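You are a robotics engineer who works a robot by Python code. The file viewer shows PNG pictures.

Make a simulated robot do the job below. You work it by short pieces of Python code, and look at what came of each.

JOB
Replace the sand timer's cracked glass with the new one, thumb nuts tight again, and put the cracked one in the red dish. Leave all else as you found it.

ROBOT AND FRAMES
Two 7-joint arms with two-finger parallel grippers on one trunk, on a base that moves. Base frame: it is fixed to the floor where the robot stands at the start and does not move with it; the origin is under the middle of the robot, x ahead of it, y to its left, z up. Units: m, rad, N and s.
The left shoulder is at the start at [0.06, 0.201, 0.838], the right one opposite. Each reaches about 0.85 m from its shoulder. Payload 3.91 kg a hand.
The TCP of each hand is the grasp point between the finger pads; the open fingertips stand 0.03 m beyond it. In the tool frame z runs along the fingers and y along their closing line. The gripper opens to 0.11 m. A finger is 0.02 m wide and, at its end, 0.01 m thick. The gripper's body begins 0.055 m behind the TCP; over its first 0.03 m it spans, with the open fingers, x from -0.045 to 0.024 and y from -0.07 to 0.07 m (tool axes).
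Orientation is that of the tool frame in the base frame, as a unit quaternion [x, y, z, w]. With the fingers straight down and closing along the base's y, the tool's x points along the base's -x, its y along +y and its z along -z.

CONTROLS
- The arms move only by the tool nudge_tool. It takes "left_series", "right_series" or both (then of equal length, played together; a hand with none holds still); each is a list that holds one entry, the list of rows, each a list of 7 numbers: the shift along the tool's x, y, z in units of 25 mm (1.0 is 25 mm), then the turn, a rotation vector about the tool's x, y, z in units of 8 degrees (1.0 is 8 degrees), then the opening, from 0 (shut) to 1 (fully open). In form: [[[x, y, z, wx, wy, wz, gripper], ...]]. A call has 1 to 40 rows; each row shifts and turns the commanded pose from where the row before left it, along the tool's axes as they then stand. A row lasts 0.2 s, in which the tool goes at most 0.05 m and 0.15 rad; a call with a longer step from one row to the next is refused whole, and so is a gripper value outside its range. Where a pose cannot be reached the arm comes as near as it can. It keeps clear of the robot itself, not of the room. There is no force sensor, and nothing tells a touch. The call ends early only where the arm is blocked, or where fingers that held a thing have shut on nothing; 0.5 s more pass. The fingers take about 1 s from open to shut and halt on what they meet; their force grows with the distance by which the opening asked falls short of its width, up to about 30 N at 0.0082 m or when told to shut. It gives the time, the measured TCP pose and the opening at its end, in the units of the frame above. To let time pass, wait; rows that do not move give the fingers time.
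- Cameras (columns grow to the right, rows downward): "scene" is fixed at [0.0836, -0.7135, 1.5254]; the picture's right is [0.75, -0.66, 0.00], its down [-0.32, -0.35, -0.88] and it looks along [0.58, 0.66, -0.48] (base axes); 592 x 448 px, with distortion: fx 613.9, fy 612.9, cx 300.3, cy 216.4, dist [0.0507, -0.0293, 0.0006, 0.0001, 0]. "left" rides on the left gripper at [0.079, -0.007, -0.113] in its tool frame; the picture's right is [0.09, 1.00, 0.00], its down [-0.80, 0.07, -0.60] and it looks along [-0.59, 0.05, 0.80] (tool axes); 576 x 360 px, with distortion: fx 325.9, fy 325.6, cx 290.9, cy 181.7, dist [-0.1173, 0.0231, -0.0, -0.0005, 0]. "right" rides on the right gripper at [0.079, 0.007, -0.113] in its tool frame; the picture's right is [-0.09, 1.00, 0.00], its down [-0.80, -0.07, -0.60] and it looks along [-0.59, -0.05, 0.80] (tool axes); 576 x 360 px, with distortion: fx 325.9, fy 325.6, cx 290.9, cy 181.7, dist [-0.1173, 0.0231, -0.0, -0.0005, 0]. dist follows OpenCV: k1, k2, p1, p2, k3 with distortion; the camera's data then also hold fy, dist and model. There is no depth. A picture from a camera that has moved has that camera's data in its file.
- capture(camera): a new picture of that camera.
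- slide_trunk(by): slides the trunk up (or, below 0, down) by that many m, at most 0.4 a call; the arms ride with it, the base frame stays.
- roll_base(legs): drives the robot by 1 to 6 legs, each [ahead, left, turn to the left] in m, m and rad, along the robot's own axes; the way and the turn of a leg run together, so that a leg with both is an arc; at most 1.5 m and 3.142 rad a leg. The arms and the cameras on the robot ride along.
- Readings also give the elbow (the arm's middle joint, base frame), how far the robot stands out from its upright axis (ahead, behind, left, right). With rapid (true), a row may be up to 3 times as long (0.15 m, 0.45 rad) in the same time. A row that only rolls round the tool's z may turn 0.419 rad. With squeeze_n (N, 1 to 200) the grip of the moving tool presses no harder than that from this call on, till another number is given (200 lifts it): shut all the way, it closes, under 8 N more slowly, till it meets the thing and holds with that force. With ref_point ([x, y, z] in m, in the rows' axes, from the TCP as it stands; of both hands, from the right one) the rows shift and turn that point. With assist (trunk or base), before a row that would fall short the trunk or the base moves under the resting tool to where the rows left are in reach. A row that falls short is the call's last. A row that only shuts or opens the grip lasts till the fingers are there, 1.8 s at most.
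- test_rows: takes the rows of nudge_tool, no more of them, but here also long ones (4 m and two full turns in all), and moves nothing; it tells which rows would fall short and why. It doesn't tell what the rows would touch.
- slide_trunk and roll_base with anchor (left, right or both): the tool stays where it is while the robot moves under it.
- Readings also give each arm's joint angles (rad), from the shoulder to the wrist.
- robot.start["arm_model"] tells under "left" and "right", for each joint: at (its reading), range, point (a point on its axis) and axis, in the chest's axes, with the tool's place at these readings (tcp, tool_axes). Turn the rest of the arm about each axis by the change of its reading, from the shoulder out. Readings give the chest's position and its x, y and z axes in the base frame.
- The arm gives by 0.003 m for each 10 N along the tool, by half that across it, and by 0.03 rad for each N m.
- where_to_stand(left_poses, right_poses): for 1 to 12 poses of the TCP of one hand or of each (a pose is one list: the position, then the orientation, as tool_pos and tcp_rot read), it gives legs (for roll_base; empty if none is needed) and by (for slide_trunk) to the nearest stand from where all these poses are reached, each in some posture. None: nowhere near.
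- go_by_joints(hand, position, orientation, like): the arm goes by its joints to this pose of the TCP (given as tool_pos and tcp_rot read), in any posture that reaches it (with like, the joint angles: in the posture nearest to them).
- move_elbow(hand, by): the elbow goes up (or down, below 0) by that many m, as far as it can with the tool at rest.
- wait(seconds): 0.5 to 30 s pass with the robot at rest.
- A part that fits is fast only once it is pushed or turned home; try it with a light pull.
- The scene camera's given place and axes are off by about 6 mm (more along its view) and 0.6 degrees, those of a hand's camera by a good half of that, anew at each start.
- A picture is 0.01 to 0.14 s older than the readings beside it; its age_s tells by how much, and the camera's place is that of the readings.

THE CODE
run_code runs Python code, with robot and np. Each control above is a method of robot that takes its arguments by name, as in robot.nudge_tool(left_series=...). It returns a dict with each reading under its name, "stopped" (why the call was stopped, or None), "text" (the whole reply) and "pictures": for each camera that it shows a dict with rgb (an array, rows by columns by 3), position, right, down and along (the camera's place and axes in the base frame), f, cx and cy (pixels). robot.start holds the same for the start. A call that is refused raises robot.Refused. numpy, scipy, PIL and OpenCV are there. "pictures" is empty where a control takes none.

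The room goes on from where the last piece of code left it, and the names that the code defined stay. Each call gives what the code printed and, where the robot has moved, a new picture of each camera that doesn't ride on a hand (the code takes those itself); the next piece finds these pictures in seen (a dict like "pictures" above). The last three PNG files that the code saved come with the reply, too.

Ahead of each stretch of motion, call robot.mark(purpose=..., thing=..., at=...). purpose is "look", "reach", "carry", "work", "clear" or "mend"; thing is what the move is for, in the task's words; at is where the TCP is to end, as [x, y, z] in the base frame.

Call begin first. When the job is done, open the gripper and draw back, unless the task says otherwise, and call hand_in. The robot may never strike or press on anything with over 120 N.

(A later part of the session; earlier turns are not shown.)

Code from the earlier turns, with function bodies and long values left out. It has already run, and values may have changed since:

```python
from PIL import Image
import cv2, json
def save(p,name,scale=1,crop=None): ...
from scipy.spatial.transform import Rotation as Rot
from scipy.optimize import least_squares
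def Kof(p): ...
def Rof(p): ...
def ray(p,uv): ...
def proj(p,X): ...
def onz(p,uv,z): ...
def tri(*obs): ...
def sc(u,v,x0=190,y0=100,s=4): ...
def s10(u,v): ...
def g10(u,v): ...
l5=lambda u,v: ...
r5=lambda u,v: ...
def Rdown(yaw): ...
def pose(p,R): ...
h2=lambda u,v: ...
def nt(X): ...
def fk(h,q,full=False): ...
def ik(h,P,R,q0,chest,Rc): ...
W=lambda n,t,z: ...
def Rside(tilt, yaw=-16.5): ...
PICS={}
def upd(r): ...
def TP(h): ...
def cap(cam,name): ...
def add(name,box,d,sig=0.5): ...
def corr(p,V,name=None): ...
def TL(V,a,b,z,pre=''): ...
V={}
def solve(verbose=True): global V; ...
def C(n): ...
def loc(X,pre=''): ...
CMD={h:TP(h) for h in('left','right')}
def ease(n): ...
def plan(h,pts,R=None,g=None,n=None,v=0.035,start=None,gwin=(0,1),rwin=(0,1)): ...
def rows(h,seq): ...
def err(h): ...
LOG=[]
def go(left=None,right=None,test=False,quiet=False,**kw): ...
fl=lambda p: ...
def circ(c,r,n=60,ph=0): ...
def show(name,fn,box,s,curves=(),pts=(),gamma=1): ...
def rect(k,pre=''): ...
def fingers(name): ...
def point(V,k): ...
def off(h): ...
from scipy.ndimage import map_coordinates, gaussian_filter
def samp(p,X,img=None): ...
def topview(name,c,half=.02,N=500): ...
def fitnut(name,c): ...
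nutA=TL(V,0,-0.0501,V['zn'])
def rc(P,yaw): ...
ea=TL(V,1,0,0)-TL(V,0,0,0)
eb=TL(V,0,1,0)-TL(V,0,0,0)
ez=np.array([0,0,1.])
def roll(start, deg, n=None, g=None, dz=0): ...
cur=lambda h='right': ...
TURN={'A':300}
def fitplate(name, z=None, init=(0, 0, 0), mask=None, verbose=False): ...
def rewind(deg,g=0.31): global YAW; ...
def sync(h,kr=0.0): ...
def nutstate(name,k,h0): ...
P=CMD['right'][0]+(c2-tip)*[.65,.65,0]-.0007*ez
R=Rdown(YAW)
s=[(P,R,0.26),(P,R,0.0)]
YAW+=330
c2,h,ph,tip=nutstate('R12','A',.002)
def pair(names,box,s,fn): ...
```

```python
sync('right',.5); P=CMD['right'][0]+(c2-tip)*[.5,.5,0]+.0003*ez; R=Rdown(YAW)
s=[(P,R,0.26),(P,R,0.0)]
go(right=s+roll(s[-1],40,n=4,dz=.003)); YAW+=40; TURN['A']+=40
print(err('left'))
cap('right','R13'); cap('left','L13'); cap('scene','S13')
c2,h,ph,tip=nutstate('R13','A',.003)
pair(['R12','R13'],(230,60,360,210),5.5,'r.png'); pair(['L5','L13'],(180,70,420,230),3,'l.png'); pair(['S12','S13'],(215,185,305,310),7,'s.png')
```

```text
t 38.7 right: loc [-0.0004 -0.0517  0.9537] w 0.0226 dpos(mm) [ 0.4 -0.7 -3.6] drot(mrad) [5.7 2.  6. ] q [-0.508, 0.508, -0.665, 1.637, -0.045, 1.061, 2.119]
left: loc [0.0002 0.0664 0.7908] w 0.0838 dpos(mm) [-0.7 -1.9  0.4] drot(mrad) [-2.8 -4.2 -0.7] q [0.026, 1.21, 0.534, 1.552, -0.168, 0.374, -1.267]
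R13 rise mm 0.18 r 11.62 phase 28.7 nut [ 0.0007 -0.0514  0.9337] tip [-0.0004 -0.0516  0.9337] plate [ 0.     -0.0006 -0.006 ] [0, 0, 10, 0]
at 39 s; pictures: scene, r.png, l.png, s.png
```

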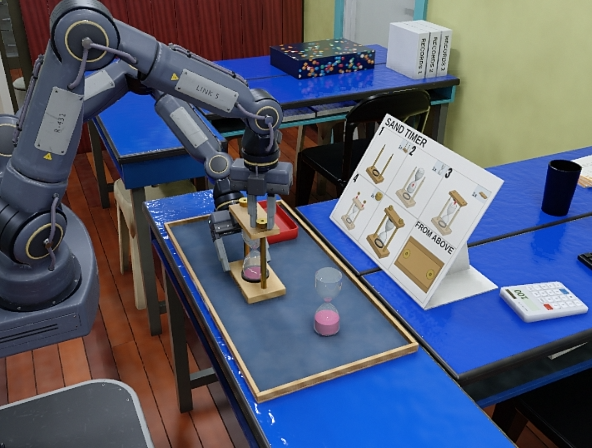

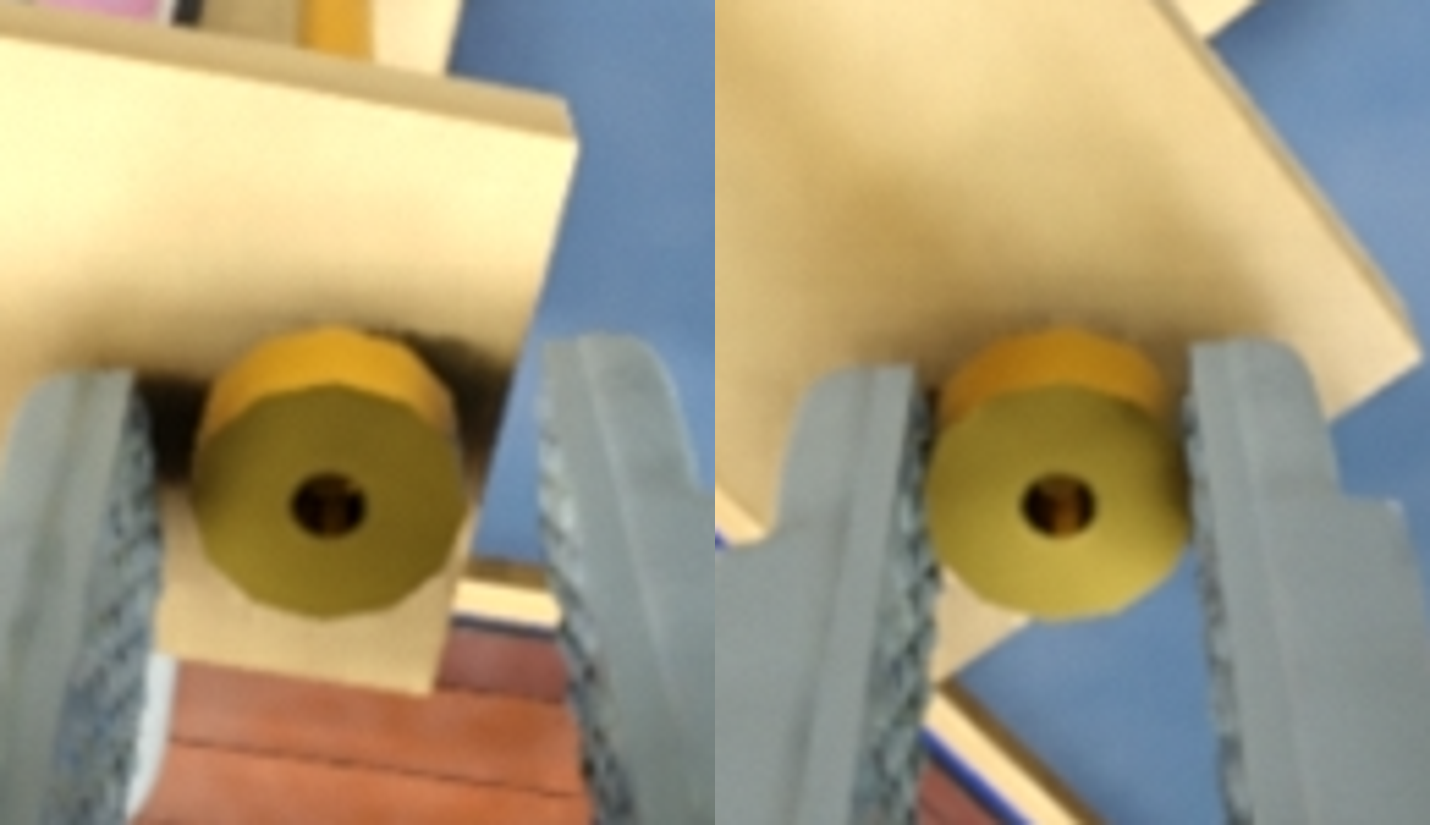

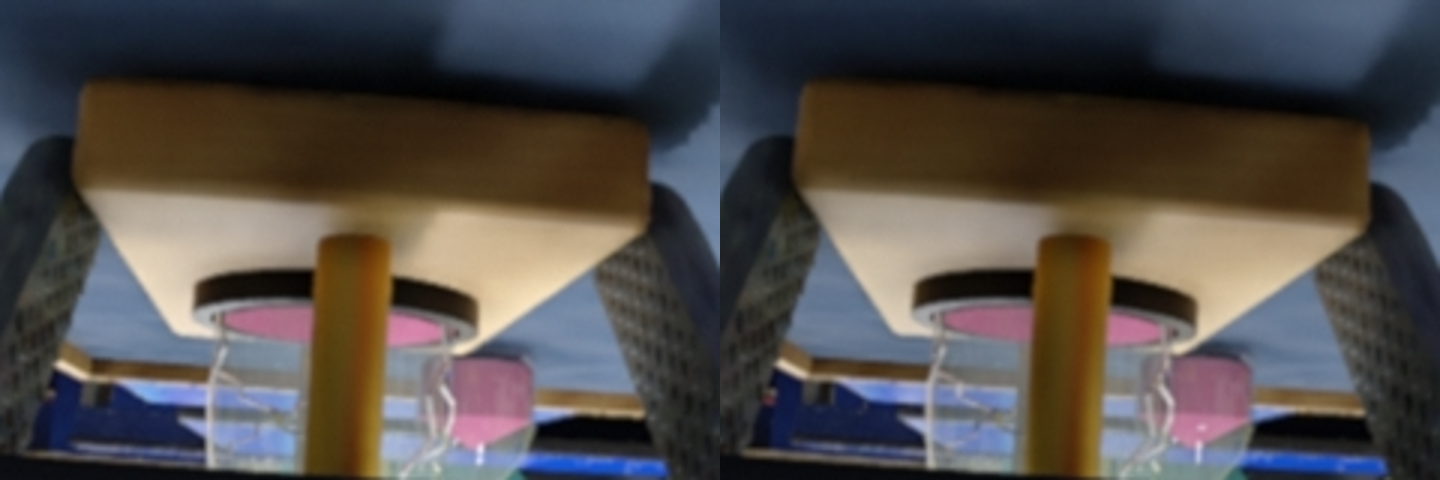

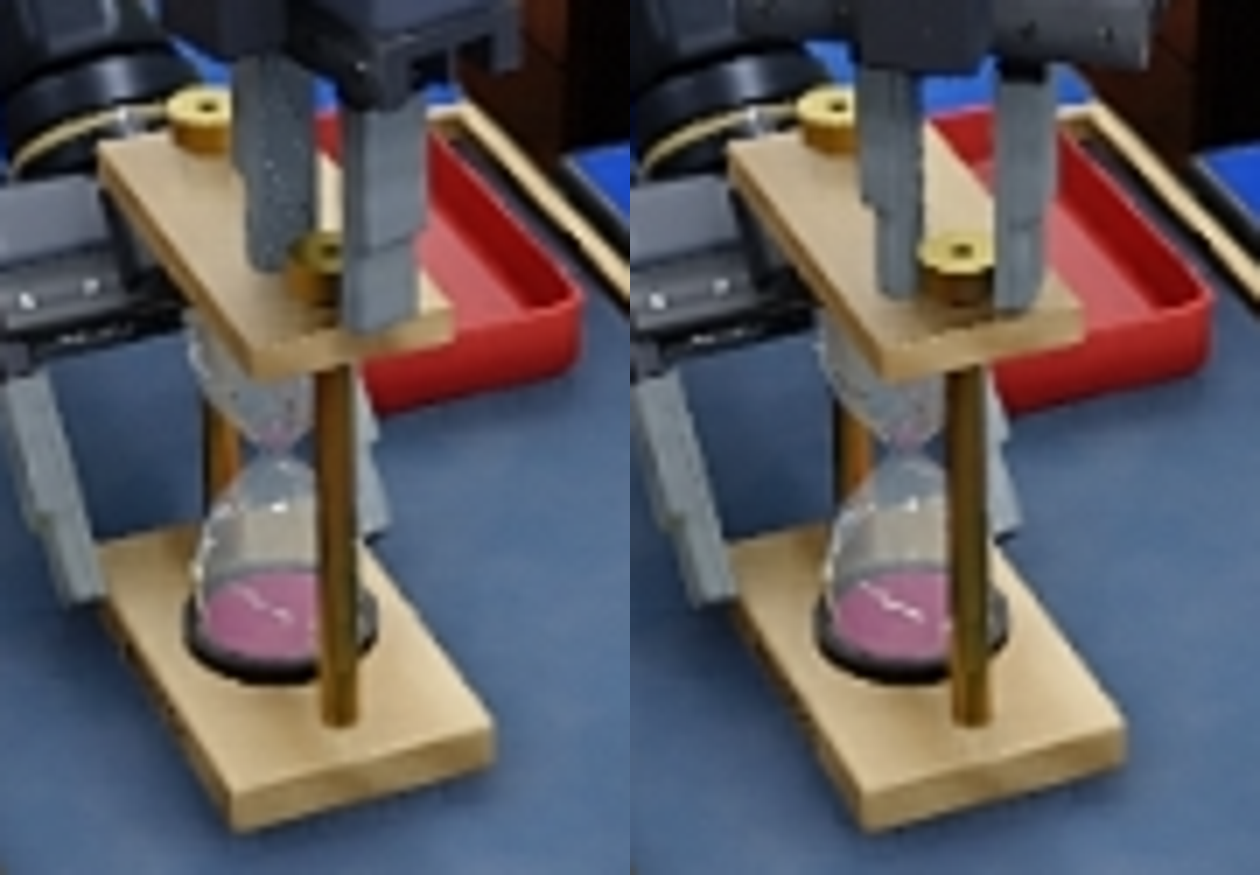

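```python
go(right=roll(cur(),290)); YAW+=290; TURN['A']+=290
print(err('left'))
cap('right','R14'); cap('scene','S14')
c2,h,ph,tip=nutstate('R14','A',.003)
pair(['R11','R14'],(230,60,360,210),5.5,'r.png'); pair(['S9','S14'],(215,185,305,310),7,'s.png')
```

```text
t 42.1 right: loc [-0.0026 -0.0496  0.9554] w 0.0212 dpos(mm) [-1.1  1.9 -1.9] drot(mrad) [ 1.9 -0.5  6.6] q [0.22, 0.445, 0.335, 1.641, -0.538, 1.168, -2.553]
left: loc [-0.0002  0.066   0.791 ] w 0.0838 dpos(mm) [-1.2 -2.1  0.6] drot(mrad) [ 0.7 -1.6 -0.5] q [0.024, 1.21, 0.532, 1.548, -0.168, 0.377, -1.267]
R14 rise mm 5.21 r 11.82 phase 7.3 nut [ 0.0005 -0.053   0.9388] tip [-0.0026 -0.0496  0.9354] plate [ 0.0013 -0.0015 -0.0053] [1, 0, 0, 12]
at 42 s; pictures: scene, r.png, s.png
```

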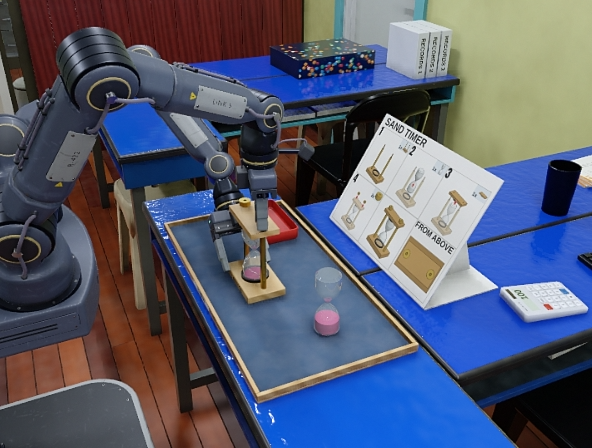

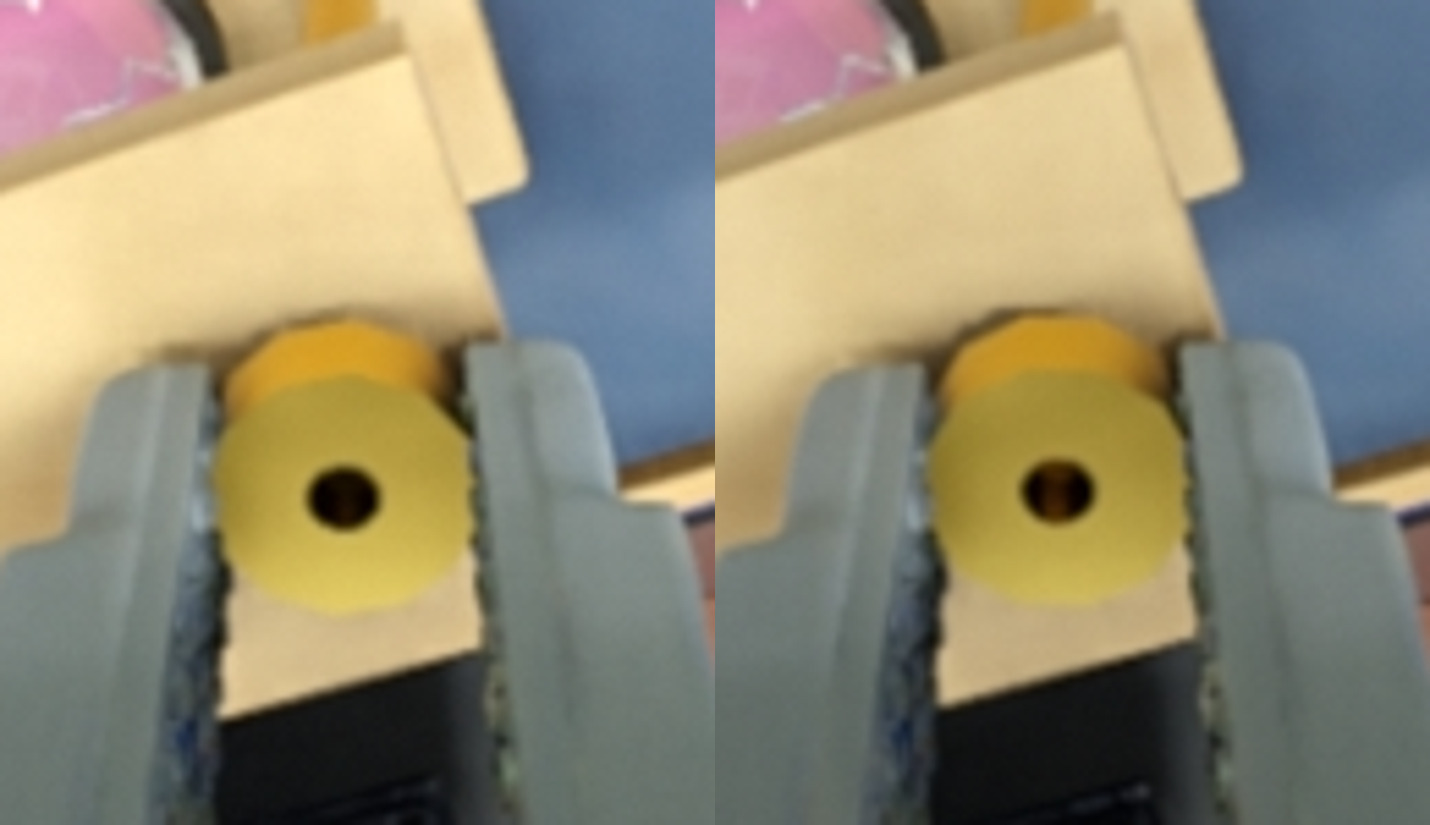

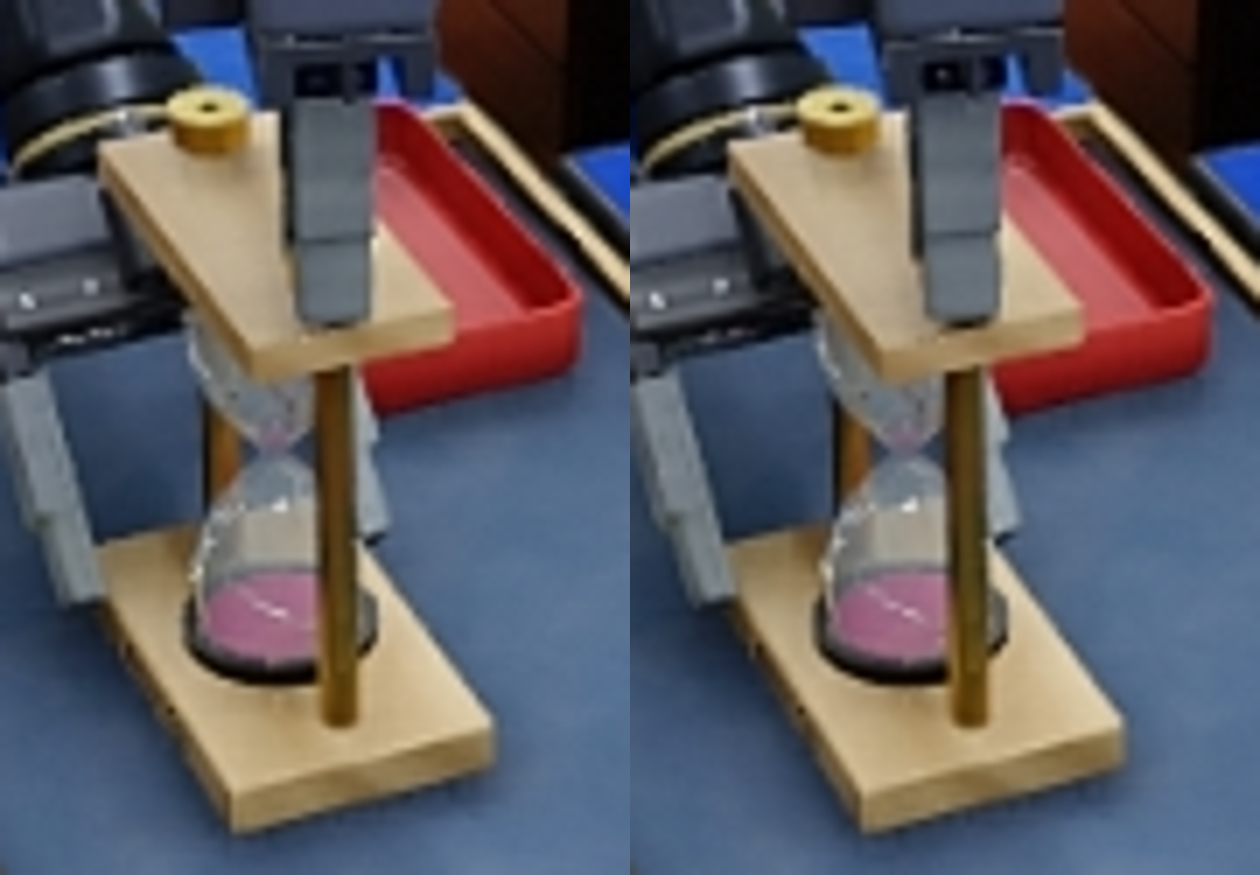

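```python
def shift(n0,n1,box):
    a=cv2.cvtColor(np.asarray(PICS[n0]['rgb']).astype(np.uint8),cv2.COLOR_RGB2GRAY).astype(np.float32); b=cv2.cvtColor(np.asarray(PICS[n1]['rgb']).astype(np.uint8),cv2.COLOR_RGB2GRAY).astype(np.float32)
    w=np.float32([[1,0,box[0]],[0,1,box[1]]])
    cc,w=cv2.findTransformECC(a[box[1]:box[3],box[0]:box[2]].copy(),b,w,cv2.MOTION_TRANSLATION,(3,100,1e-6),None,1)
    return (w[:,2]-box[:2]).round(2),round(cc,3)
for n in('S9','S10','S12','S13','S14'):
    print(n,'base',shift('S2',n,(242,286,292,308)),'plate',shift('S2',n,(247,234,281,241)),'glass',shift('S2',n,(310,300,345,340)))
print(shift('S9','S14',(255,190,272,222)))
print(shift('R11','R14',(230,55,330,95)),shift('R11','R14',(280,138,305,162)),shift('R11','R14',(274,177,312,198)))
for l in LOG[-9:]: print([x for x in l[2].split('\n') if x.startswith(('right_tool','chest p','trunk'))])
print(LOG[-1][2])
```

```text
S9 base (array([-0.3 , -0.02]), 0.994) plate (array([-0.05, -0.27]), 0.95) glass (array([-0.05,  0.01]), 0.996)
S10 base (array([-0.4 , -0.03]), 0.993) plate (array([-0.29, -0.3 ]), 0.924) glass (array([-0.03, -0.02]), 0.997)
S12 base (array([-0.25, -0.13]), 0.993) plate (array([-0.11, -0.36]), 0.914) glass (array([-0.  , -0.04]), 0.998)
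S13 base (array([-0.07, -0.17]), 0.994) plate (array([ 0.07, -0.35]), 0.952) glass (array([-0.  , -0.05]), 0.997)
S14 base (array([-0.29, -0.02]), 0.995) plate (array([-0.01, -0.17]), 0.955) glass (array([-0.02,  0.02]), 0.997)
(array([-0.29, -0.36]), 0.944)
(array([-0.31, -1.36]), 0.993) (array([-0.08, -1.24]), 0.995) (array([-1.88, -1.37]), 0.999)
['right_tool_pos: [0.7275, 0.106, 0.9522]', 'trunk travel left (down, up): [-0.452, 0.138]', 'chest position: [0.3384, 0.4719, 1.0076]']
['right_tool_pos: [0.7268, 0.1035, 0.9536]', 'trunk travel left (down, up): [-0.452, 0.138]', 'chest position: [0.3384, 0.4717, 1.0076]']
['right_tool_pos: [0.7272, 0.1034, 0.9544]', 'trunk travel left (down, up): [-0.452, 0.138]', 'chest position: [0.3384, 0.4718, 1.0077]']
['right_tool_pos: [0.726, 0.106, 0.9557]', 'trunk travel left (down, up): [-0.452, 0.138]', 'chest position: [0.3381, 0.4719, 1.0076]']
['right_tool_pos: [0.7271, 0.1051, 0.9554]', 'trunk travel left (down, up): [-0.452, 0.138]', 'chest position: [0.3373, 0.4724, 1.007]']
['right_tool_pos: [0.7251, 0.1058, 0.9553]', 'trunk travel left (down, up): [-0.452, 0.138]', 'chest position: [0.3371, 0.4724, 1.007]']
['right_tool_pos: [0.7257, 0.1042, 0.954]', 'trunk travel left (down, up): [-0.452, 0.138]', 'chest position: [0.3372, 0.4723, 1.007]']
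['right_tool_pos: [0.7265, 0.1036, 0.9537]', 'trunk travel left (down, up): [-0.452, 0.138]', 'chest position: [0.3377, 0.4722, 1.0069]']
['right_tool_pos: [0.725, 0.1062, 0.9554]', 'trunk travel left (down, up): [-0.452, 0.138]', 'chest position: [0.3373, 0.4722, 1.007]']
t: 42.1
left_tool_pos: [0.7614, 0.216, 0.791]
left_tcp_rot: [0.743, 0.549, -0.31, 0.226]
left_grip_width: 0.0838
left_joint angles: [0.024, 1.21, 0.532, 1.548, -0.168, 0.377, -1.267]
left_elbow: [0.7671, 0.6087, 1.1187]
right_tool_pos: [0.725, 0.1062, 0.9554]
right_tcp_rot: [0.963, -0.27, 0.0, -0.001]
right_grip_width: 0.0212
right_joint angles: [0.22, 0.445, 0.335, 1.641, -0.538, 1.168, -2.553]
right_elbow: [0.4357, 0.0936, 1.2833]
right joints allow a turn about the tool's z of: [6.283, -0.524]
trunk travel left (down, up): [-0.452, 0.138]
robot x, y, heading: [0.3383, 0.479, -0.283]
stands out: [0.577, 0.287, 0.322, 0.409]
chest position: [0.3373, 0.4722, 1.007]
chest axes: [[0.96, -0.2798, -0.0023], [0.2798, 0.96, 0.0006], [0.0021, -0.0012, 1.0]]
at 42 s; pictures: none, as the robot has not moved
```

```python
sync('right',.3); P,R=CMD['right']
go(right=[(P+.002*ez,R,0),(P+.004*ez,R,0)])
print(err('left'))
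cap('right','R15'); cap('scene','S15')
n='S15'; print(n,'base',shift('S2',n,(242,286,292,308)),'plate',shift('S2',n,(247,234,281,241)))
pair(['R14','R15'],(230,60,360,210),5.5,'r.png'); pair(['S14','S15'],(215,185,305,310),7,'s.png')
```

```text
t 43.0 right: loc [-0.0011 -0.0506  0.9561] w 0.0212 dpos(mm) [ 1.1 -1.4 -3.3] drot(mrad) [-0.   2.1  4.6] q [0.216, 0.443, 0.337, 1.635, -0.536, 1.175, -2.555]
left: loc [0.0007 0.0647 0.7933] w 0.0838 dpos(mm) [-0.7 -3.7  2.9] drot(mrad) [-5.9 -3.2  0.6] q [0.026, 1.21, 0.538, 1.55, -0.166, 0.374, -1.267]
S15 base (array([ 0.32, -0.51]), 0.99) plate (array([ 0.35, -0.88]), 0.966)
at 43 s; pictures: scene, r.png, s.png
```

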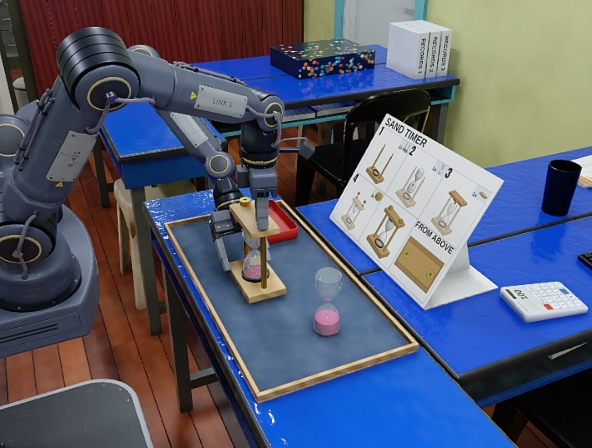

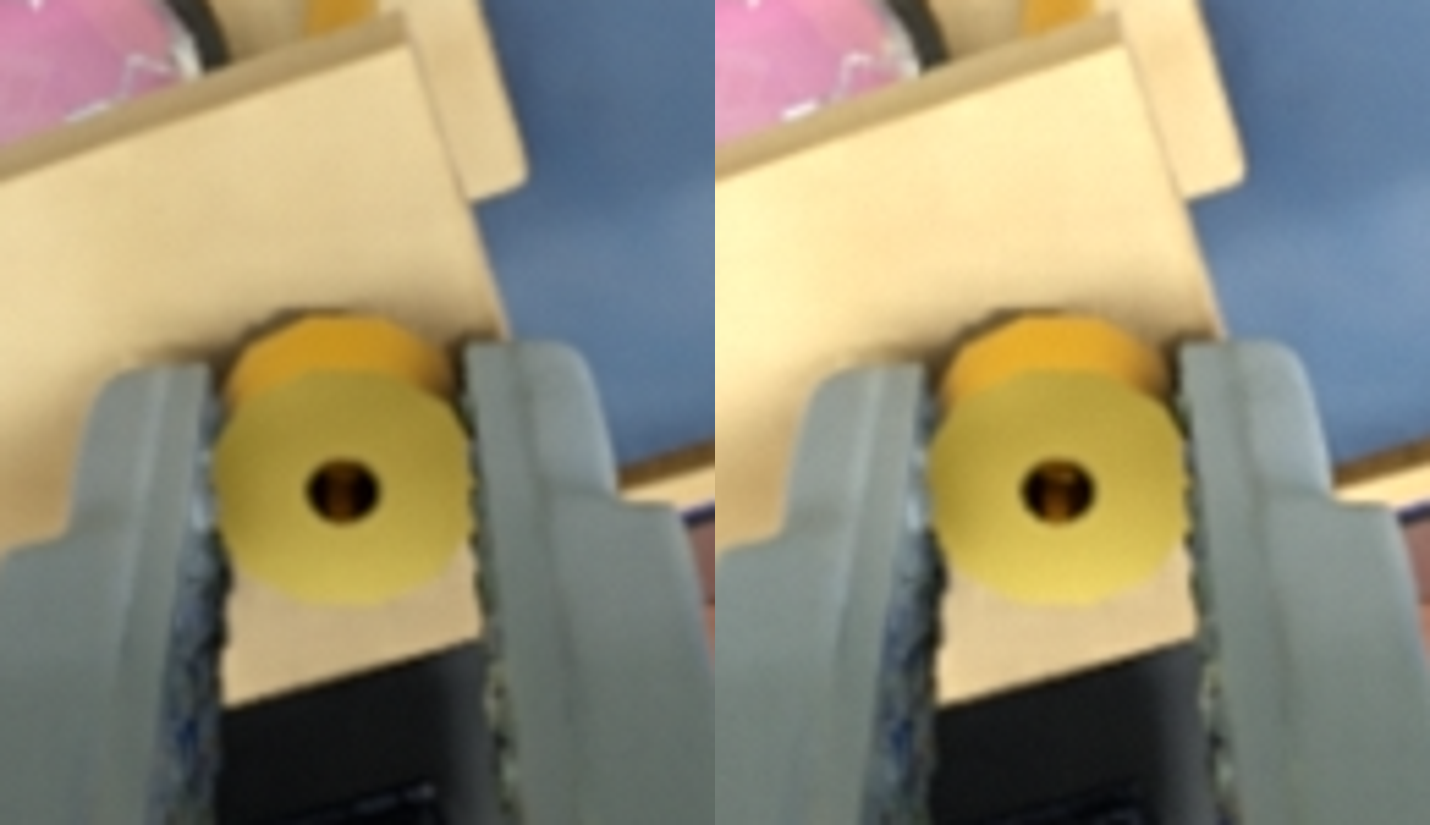

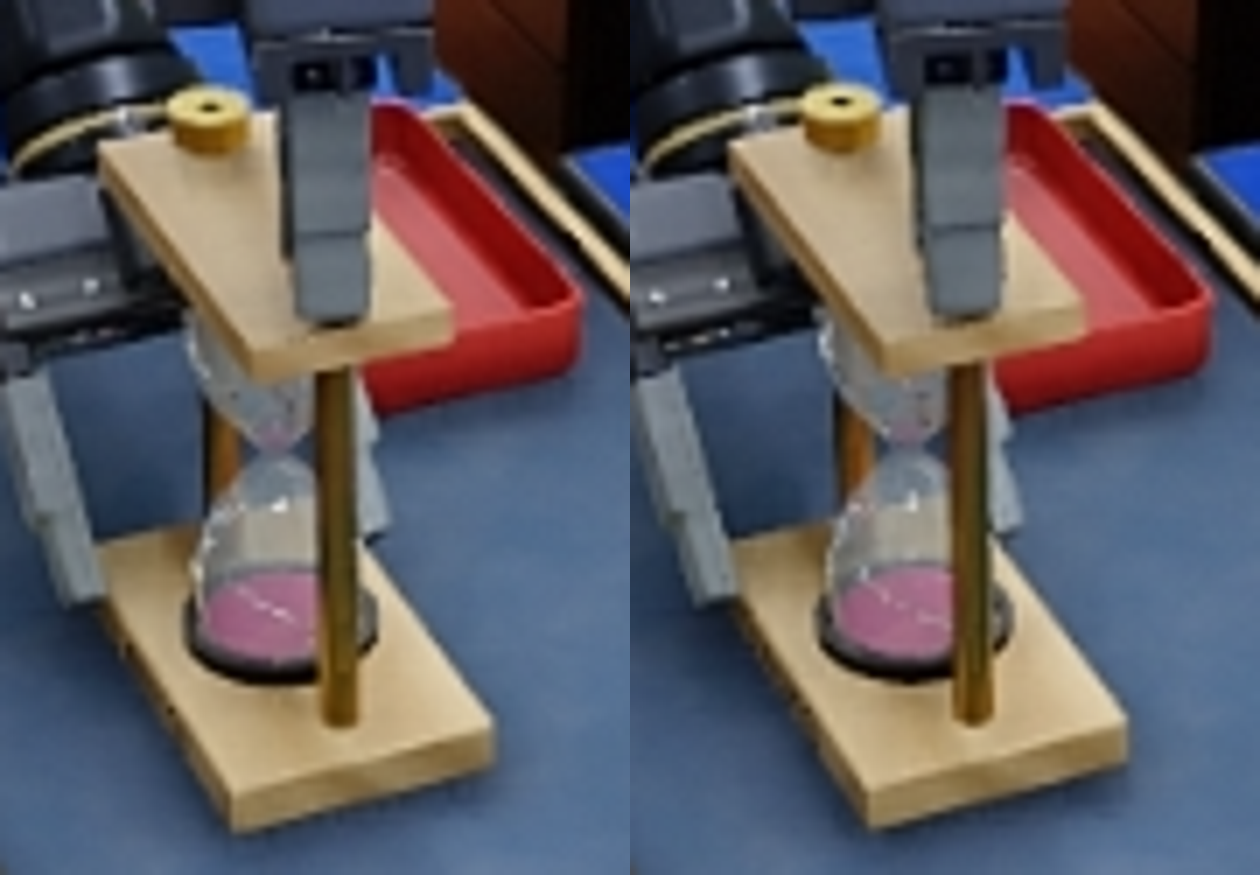

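```python
CMD['right']=(CMD['right'][0]-np.array([-2.1,2.3,-.7])/1000,CMD['right'][1])
P=CMD['right'][0]-.0052*ez; R=Rdown(YAW)
s=[(P,R,0.0),(P,R,0.31)]; go(right=s+roll(s[-1],-330)); YAW-=330
print(err('left'),loc(CMD['right'][0]))
cap('right','R16'); c2,h,ph,tip=nutstate('R16','A',.0026)
pair(['R12','R16'],(230,60,360,210),5.5,'r.png')
```

```text
t 47.3 right: loc [-0.001  -0.0509  0.9563] w 0.0343 dpos(mm) [-1.   0.6  1.4] drot(mrad) [ 4.  -0.1 -2.3] q [-0.632, 0.564, -0.857, 1.634, 0.082, 1.068, 2.719]
left: loc [0.0001 0.0678 0.7917] w 0.0838 dpos(mm) [-0.4 -0.5  1.3] drot(mrad) [-1.  -4.2  3.8] q [0.024, 1.21, 0.532, 1.55, -0.168, 0.374, -1.265] [ 0.0001 -0.0512  0.9549]
R16 rise mm 2.09 r 11.8 phase 6.9 nut [-0.0006 -0.0503  0.9356] tip [-0.001  -0.0508  0.9363] plate [-0.0004 -0.0002 -0.0055] [25, 0, 20, 11]
at 47 s; pictures: scene, r.png
```

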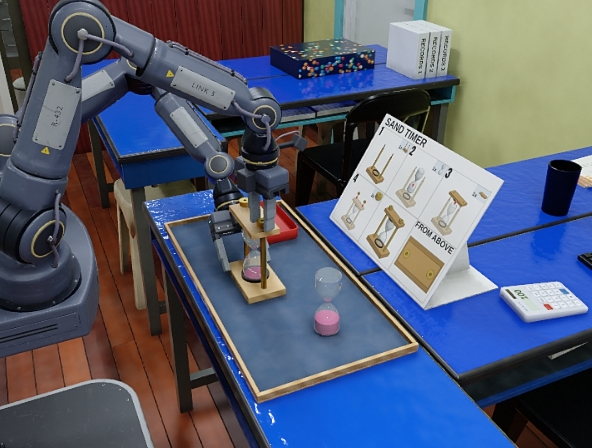

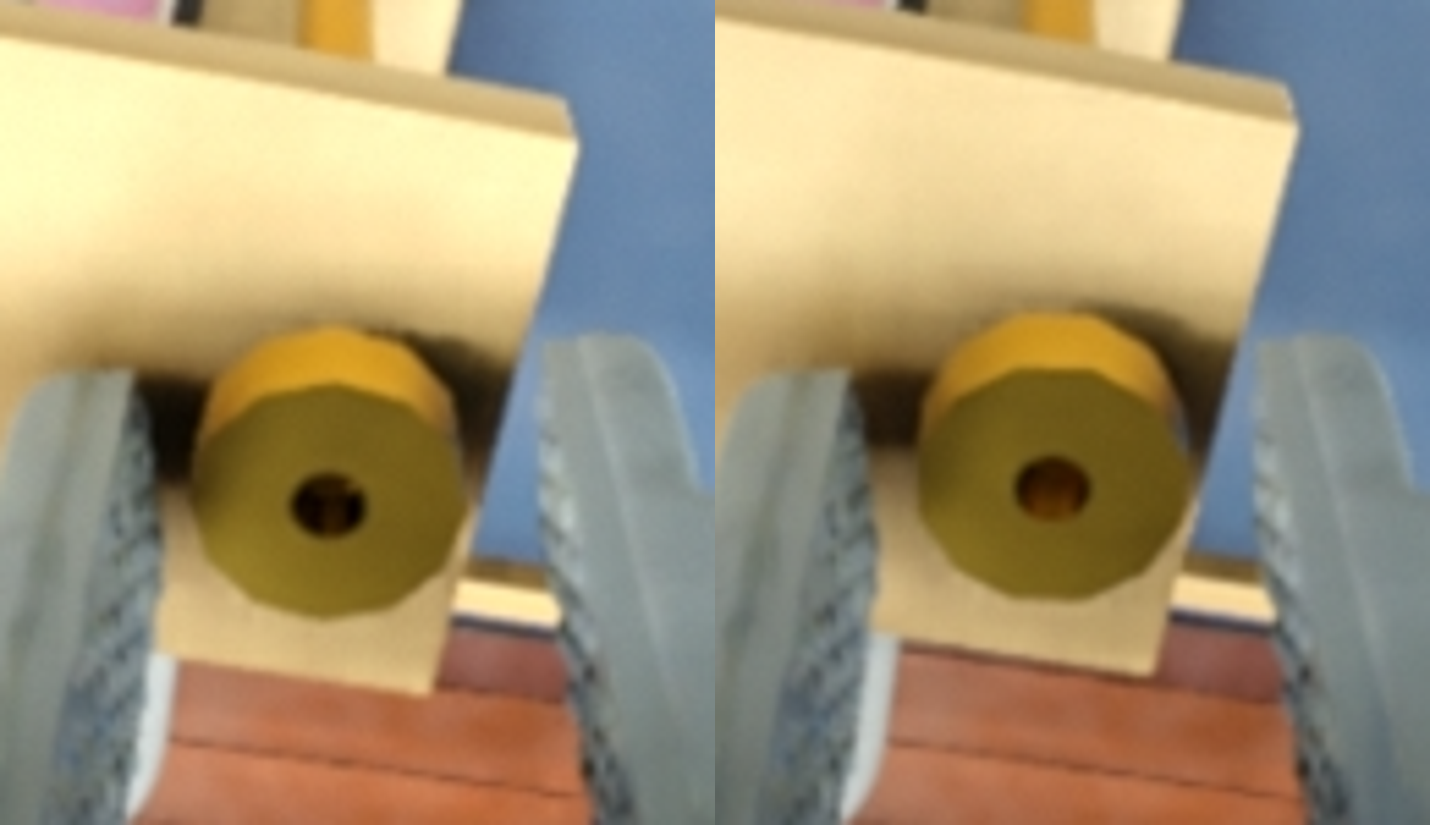

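```python
def gap(n0,n1):
    a=shift(n0,n1,(230,55,330,95))[0]; b=shift(n0,n1,(282,139,303,160))[0]; return (b[1]-a[1])/1.0,a,b
print(gap('R9','R11'),gap('R11','R14'),gap('R14','R15'))
def stroke_out(k,name,deg=330,dz=.003):
    global YAW
    s=[(*CMD['right'],0.0)]
    go(right=s+roll(s[-1],deg,dz=dz)); YAW+=deg; TURN[k]+=deg
    cap('right',name); print(TURN,'left',loc(TP('left')[0]))
def back(deg,dz,g=0.31):
    global YAW
    P,R=CMD['right']; s=[(P+dz*ez,R,0.0),(P+dz*ez,R,g)] if dz else [(P,R,g)]
    go(right=s+roll(s[-1],deg)); YAW+=deg
stroke_out('A','R17',dz=.0025)
print(gap('R15','R17'))
pair(['R15','R17'],(230,60,360,210),5.5,'r.png')
```

```text
(np.float64(0.6), array([-0.56,  0.1 ]), array([-0.03,  0.7 ])) (np.float64(0.10000000000000009), array([-0.31, -1.36]), array([-0.08, -1.26])) (np.float64(0.32), array([ 0.53, -0.34]), array([ 0.  , -0.02]))
t 51.8 right: loc [-0.0015 -0.0498  0.9599] w 0.0228 dpos(mm) [-1.1  1.8  2.5] drot(mrad) [7.4 4.1 8.5] q [0.209, 0.442, 0.325, 1.628, -0.524, 1.178, -2.567]
{'A': 1290} left [-0.0003  0.0679  0.7917]
(np.float64(0.0), array([-0.14, -1.13]), array([ 0.03, -1.13]))
at 52 s; pictures: scene, r.png
```

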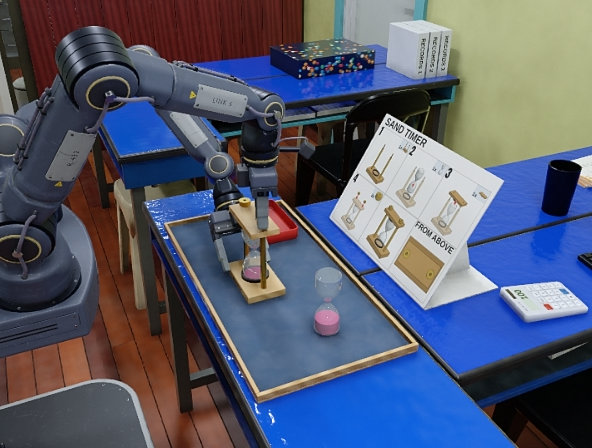

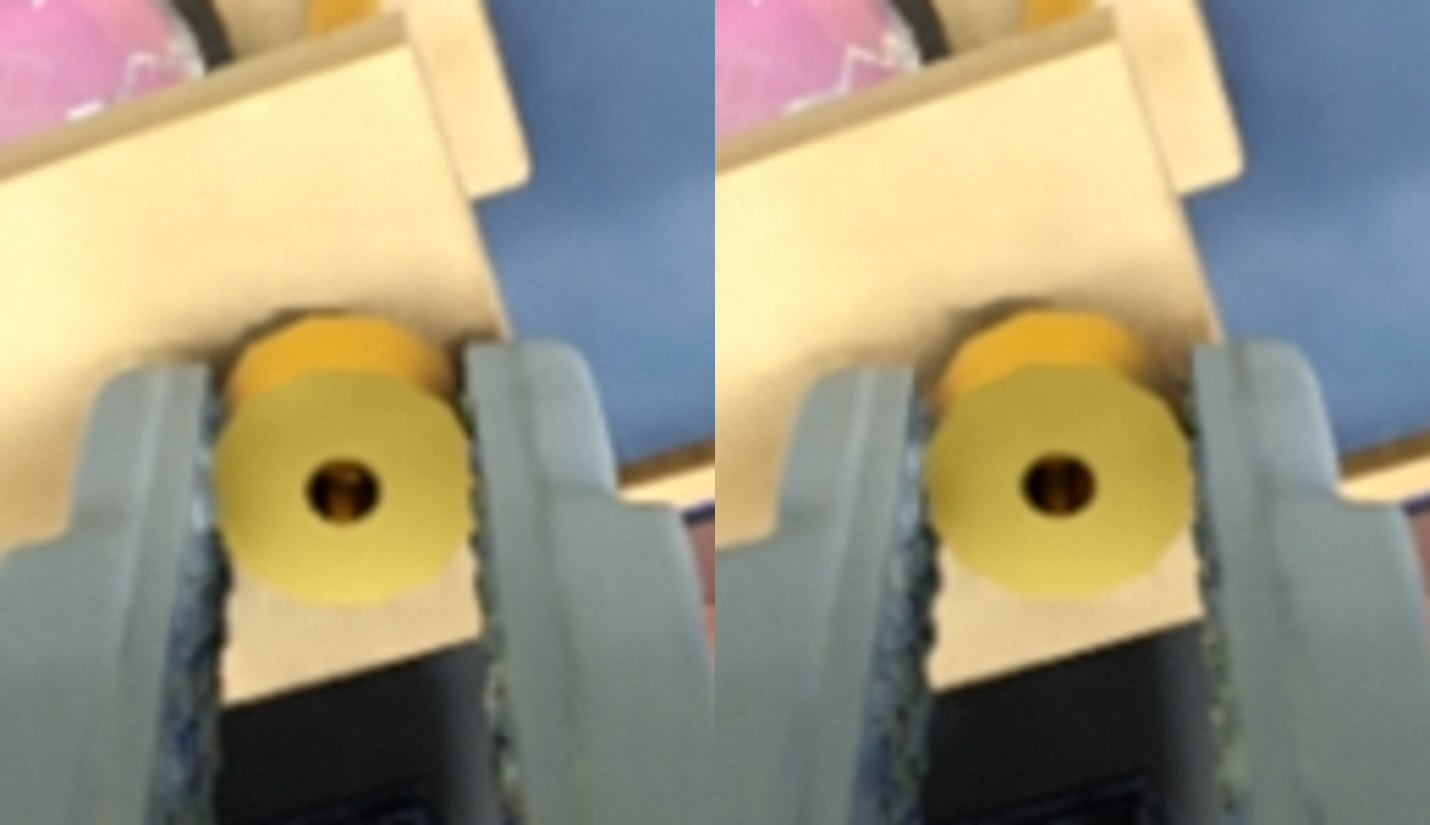

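```python
def gap(n0,n1):
    a=shift(n0,n1,(276,175,310,198))[0]; b=shift(n0,n1,(282,139,303,160))[0]; return round(float(b[1]-(a[1]+.27*a[0])),2)
print(gap('R9','R11'),gap('R11','R14'),gap('R14','R15'),gap('R15','R17'))
P,R=CMD['right']
go(right=[(P+.0015*ez,R,0),(P+.0035*ez,R,0)])
print(err('left')); cap('right','R18'); cap('scene','S18')
pair(['R17','R18'],(230,60,360,210),5.5,'r.png')
```

```text
0.73 0.64 0.09 2.0
t 52.4 right: loc [-0.0012 -0.0502  0.9621] w 0.0228 dpos(mm) [-1.   1.3  1.2] drot(mrad) [5.5 4.7 8.5] q [0.209, 0.44, 0.325, 1.625, -0.522, 1.187, -2.571]
left: loc [-0.0003  0.0679  0.7917] w 0.0838 dpos(mm) [-0.7 -0.3  1.3] drot(mrad) [-2.7 -3.2  1.9] q [0.026, 1.21, 0.534, 1.55, -0.168, 0.374, -1.267]
at 52 s; pictures: scene, r.png
```

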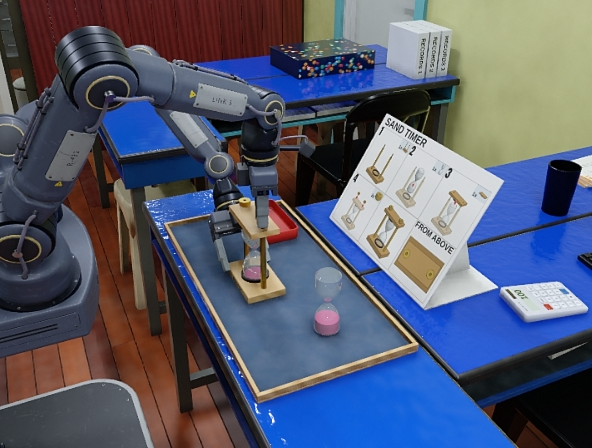

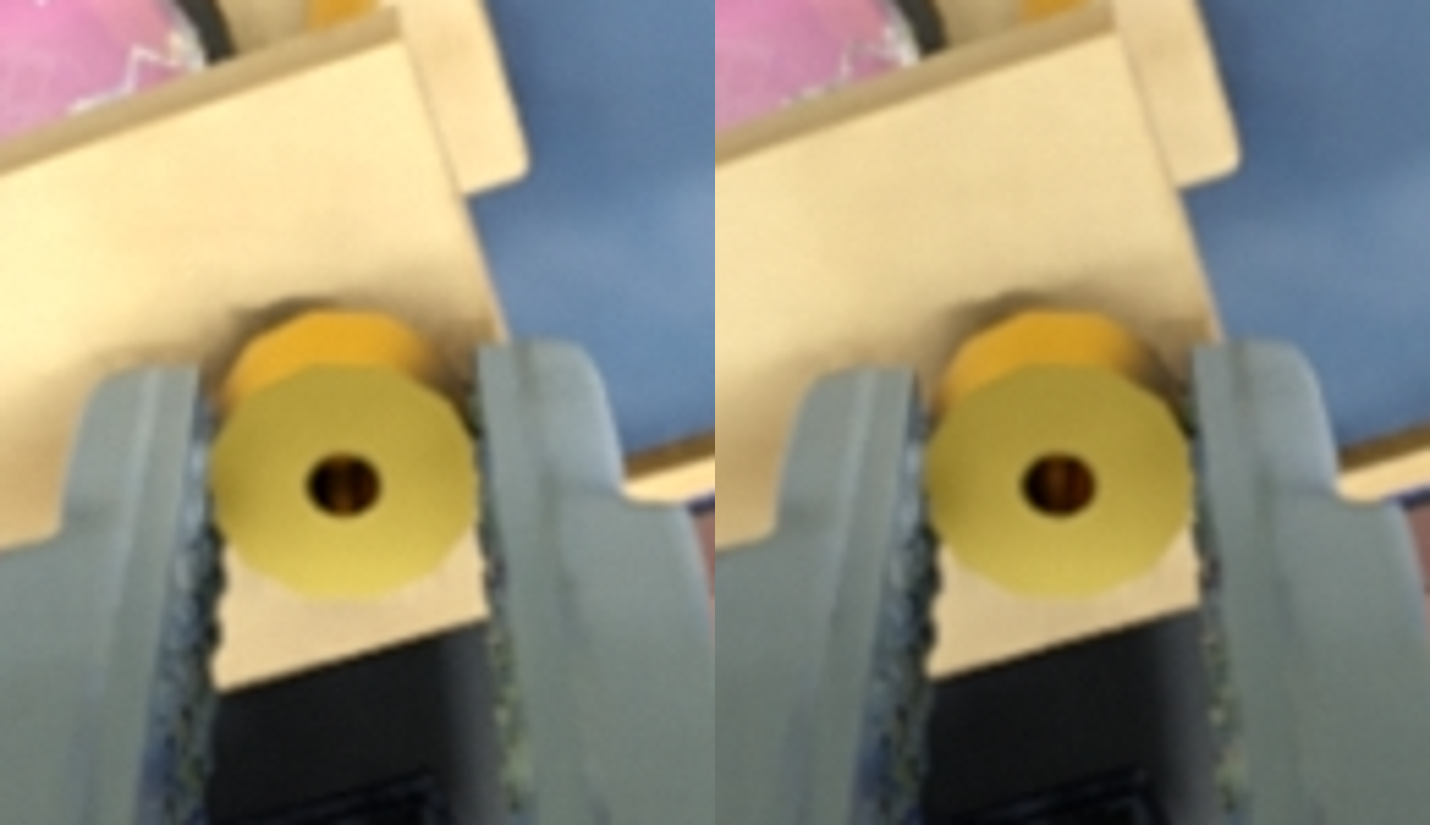

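```python
OFFA=dict(cmd=CMD['right'],tp=TP('right'))
spotA=TL(V,-.078,-.165,0); spotB=TL(V,-.078,-.215,0)
robot.mark(purpose='carry',thing='thumb nut',at=fl(spotA+.7955*ez))
P,R=CMD['right']; s=[(P+.005*ez,R,0),(P+.014*ez,R,0)]
s+=plan('right',[TL(V,-.012,-.07,.985),TL(V,-.06,-.14,.965),spotA+.89*ez,spotA+.806*ez],Rdown(-16.7),0,n=23,start=s[-1],rwin=(0,.95))
go(right=s); YAW=-16.7
cap('right','R19'); cap('scene','S19'); cap('left','L19')
save(PICS['S19'],'s.png',6,(210,185,350,360)); save(PICS['L19'],'l.png',4,(100,80,420,240))
```

```text
t 57.9 right: loc [-0.079  -0.1654  0.8077] w 0.0228 dpos(mm) [-1.  -0.1  1.7] drot(mrad) [-2.   0.3  0.3] q [0.188, 0.515, -0.271, 1.936, -0.346, 0.586, -0.133]
at 58 s; pictures: scene, s.png, l.png
```

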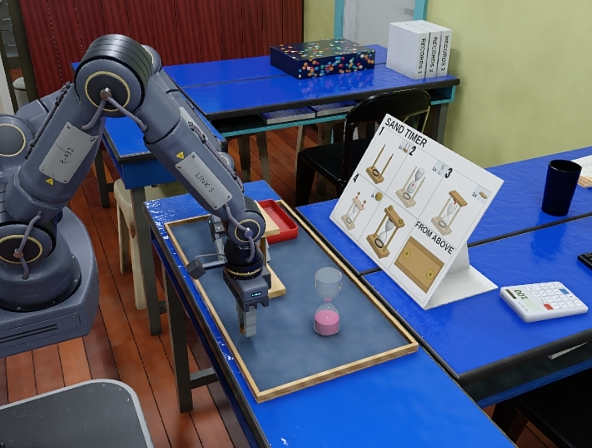

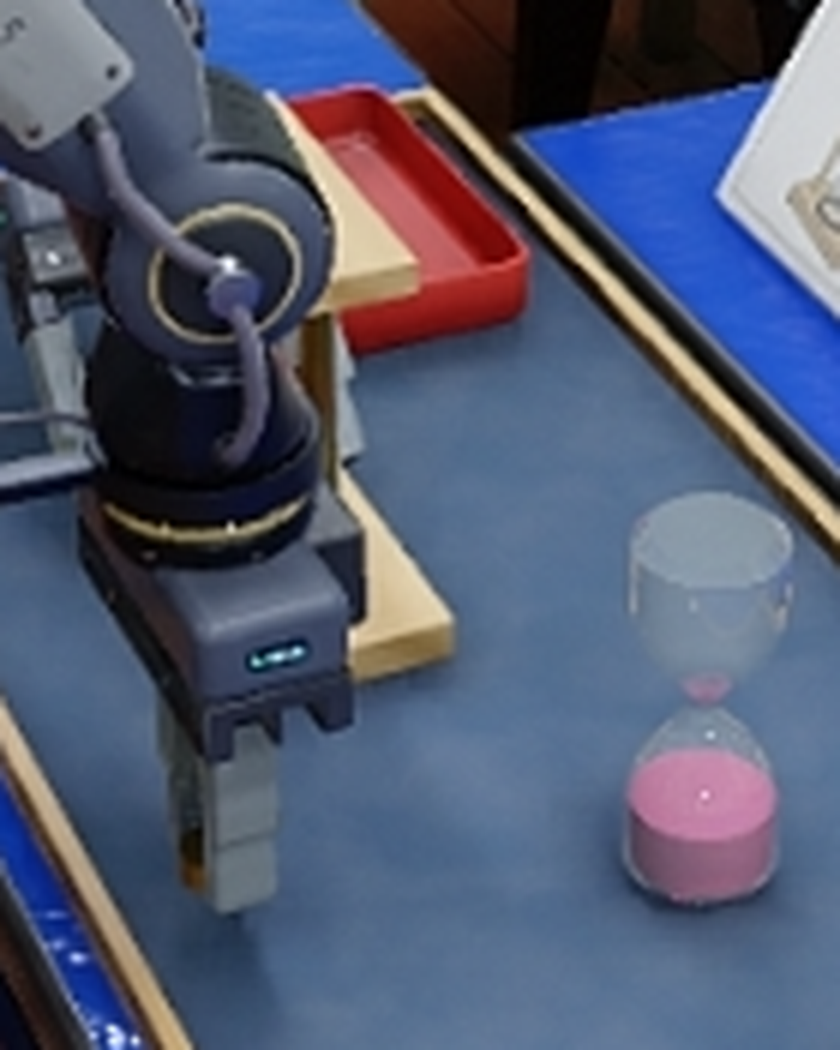

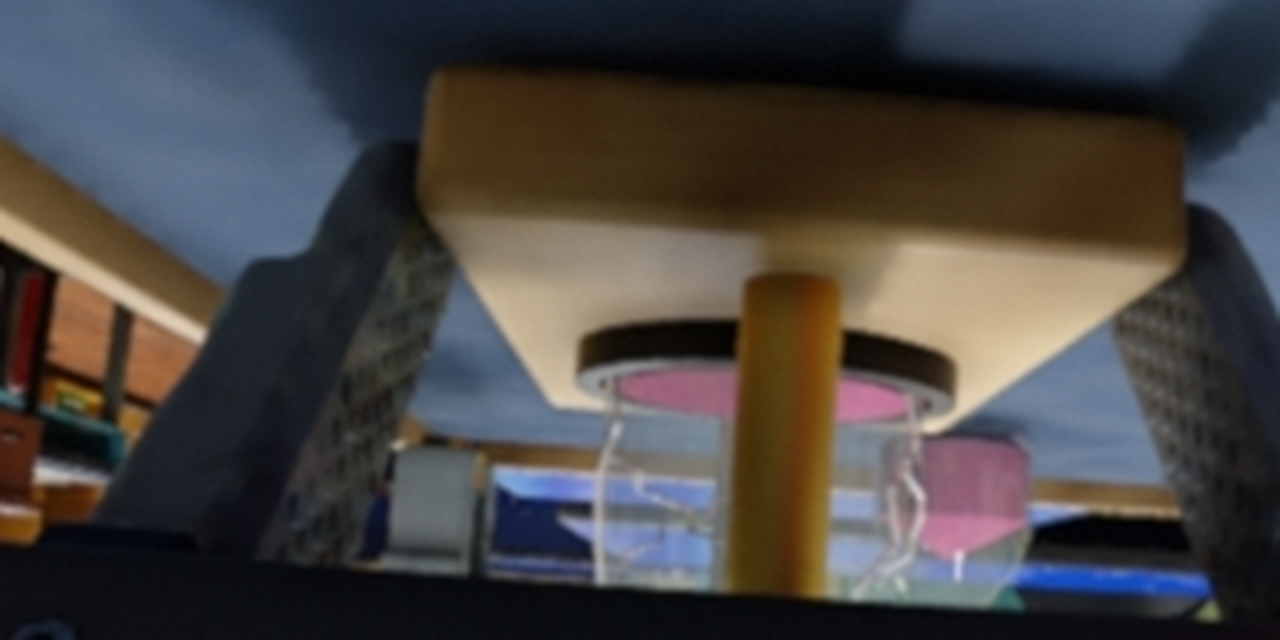

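```python
P,R=CMD['right']
go(right=[(P-.005*ez,R,0),(P-.009*ez,R,0),(P-.012*ez,R,0)])
cap('left','L20'); cap('right','R20')
tp=TP('right')[0]; m=np.array([tp[0],tp[1],V['zm']])
show('L20','l.png',(180,160,250,220),14,[np.array([m-.015*ea,m+.015*ea])],gamma=.7)
pair(['R19','R20'],(230,60,360,210),5.5,'r.png')
```

```text
t 58.8 right: loc [-0.0781 -0.1666  0.7957] w 0.0228 dpos(mm) [-0.5 -1.5  1.7] drot(mrad) [-2.   0.3  2.6] q [0.202, 0.548, -0.272, 1.934, -0.346, 0.553, -0.134]
at 59 s; pictures: scene, l.png, r.png
```

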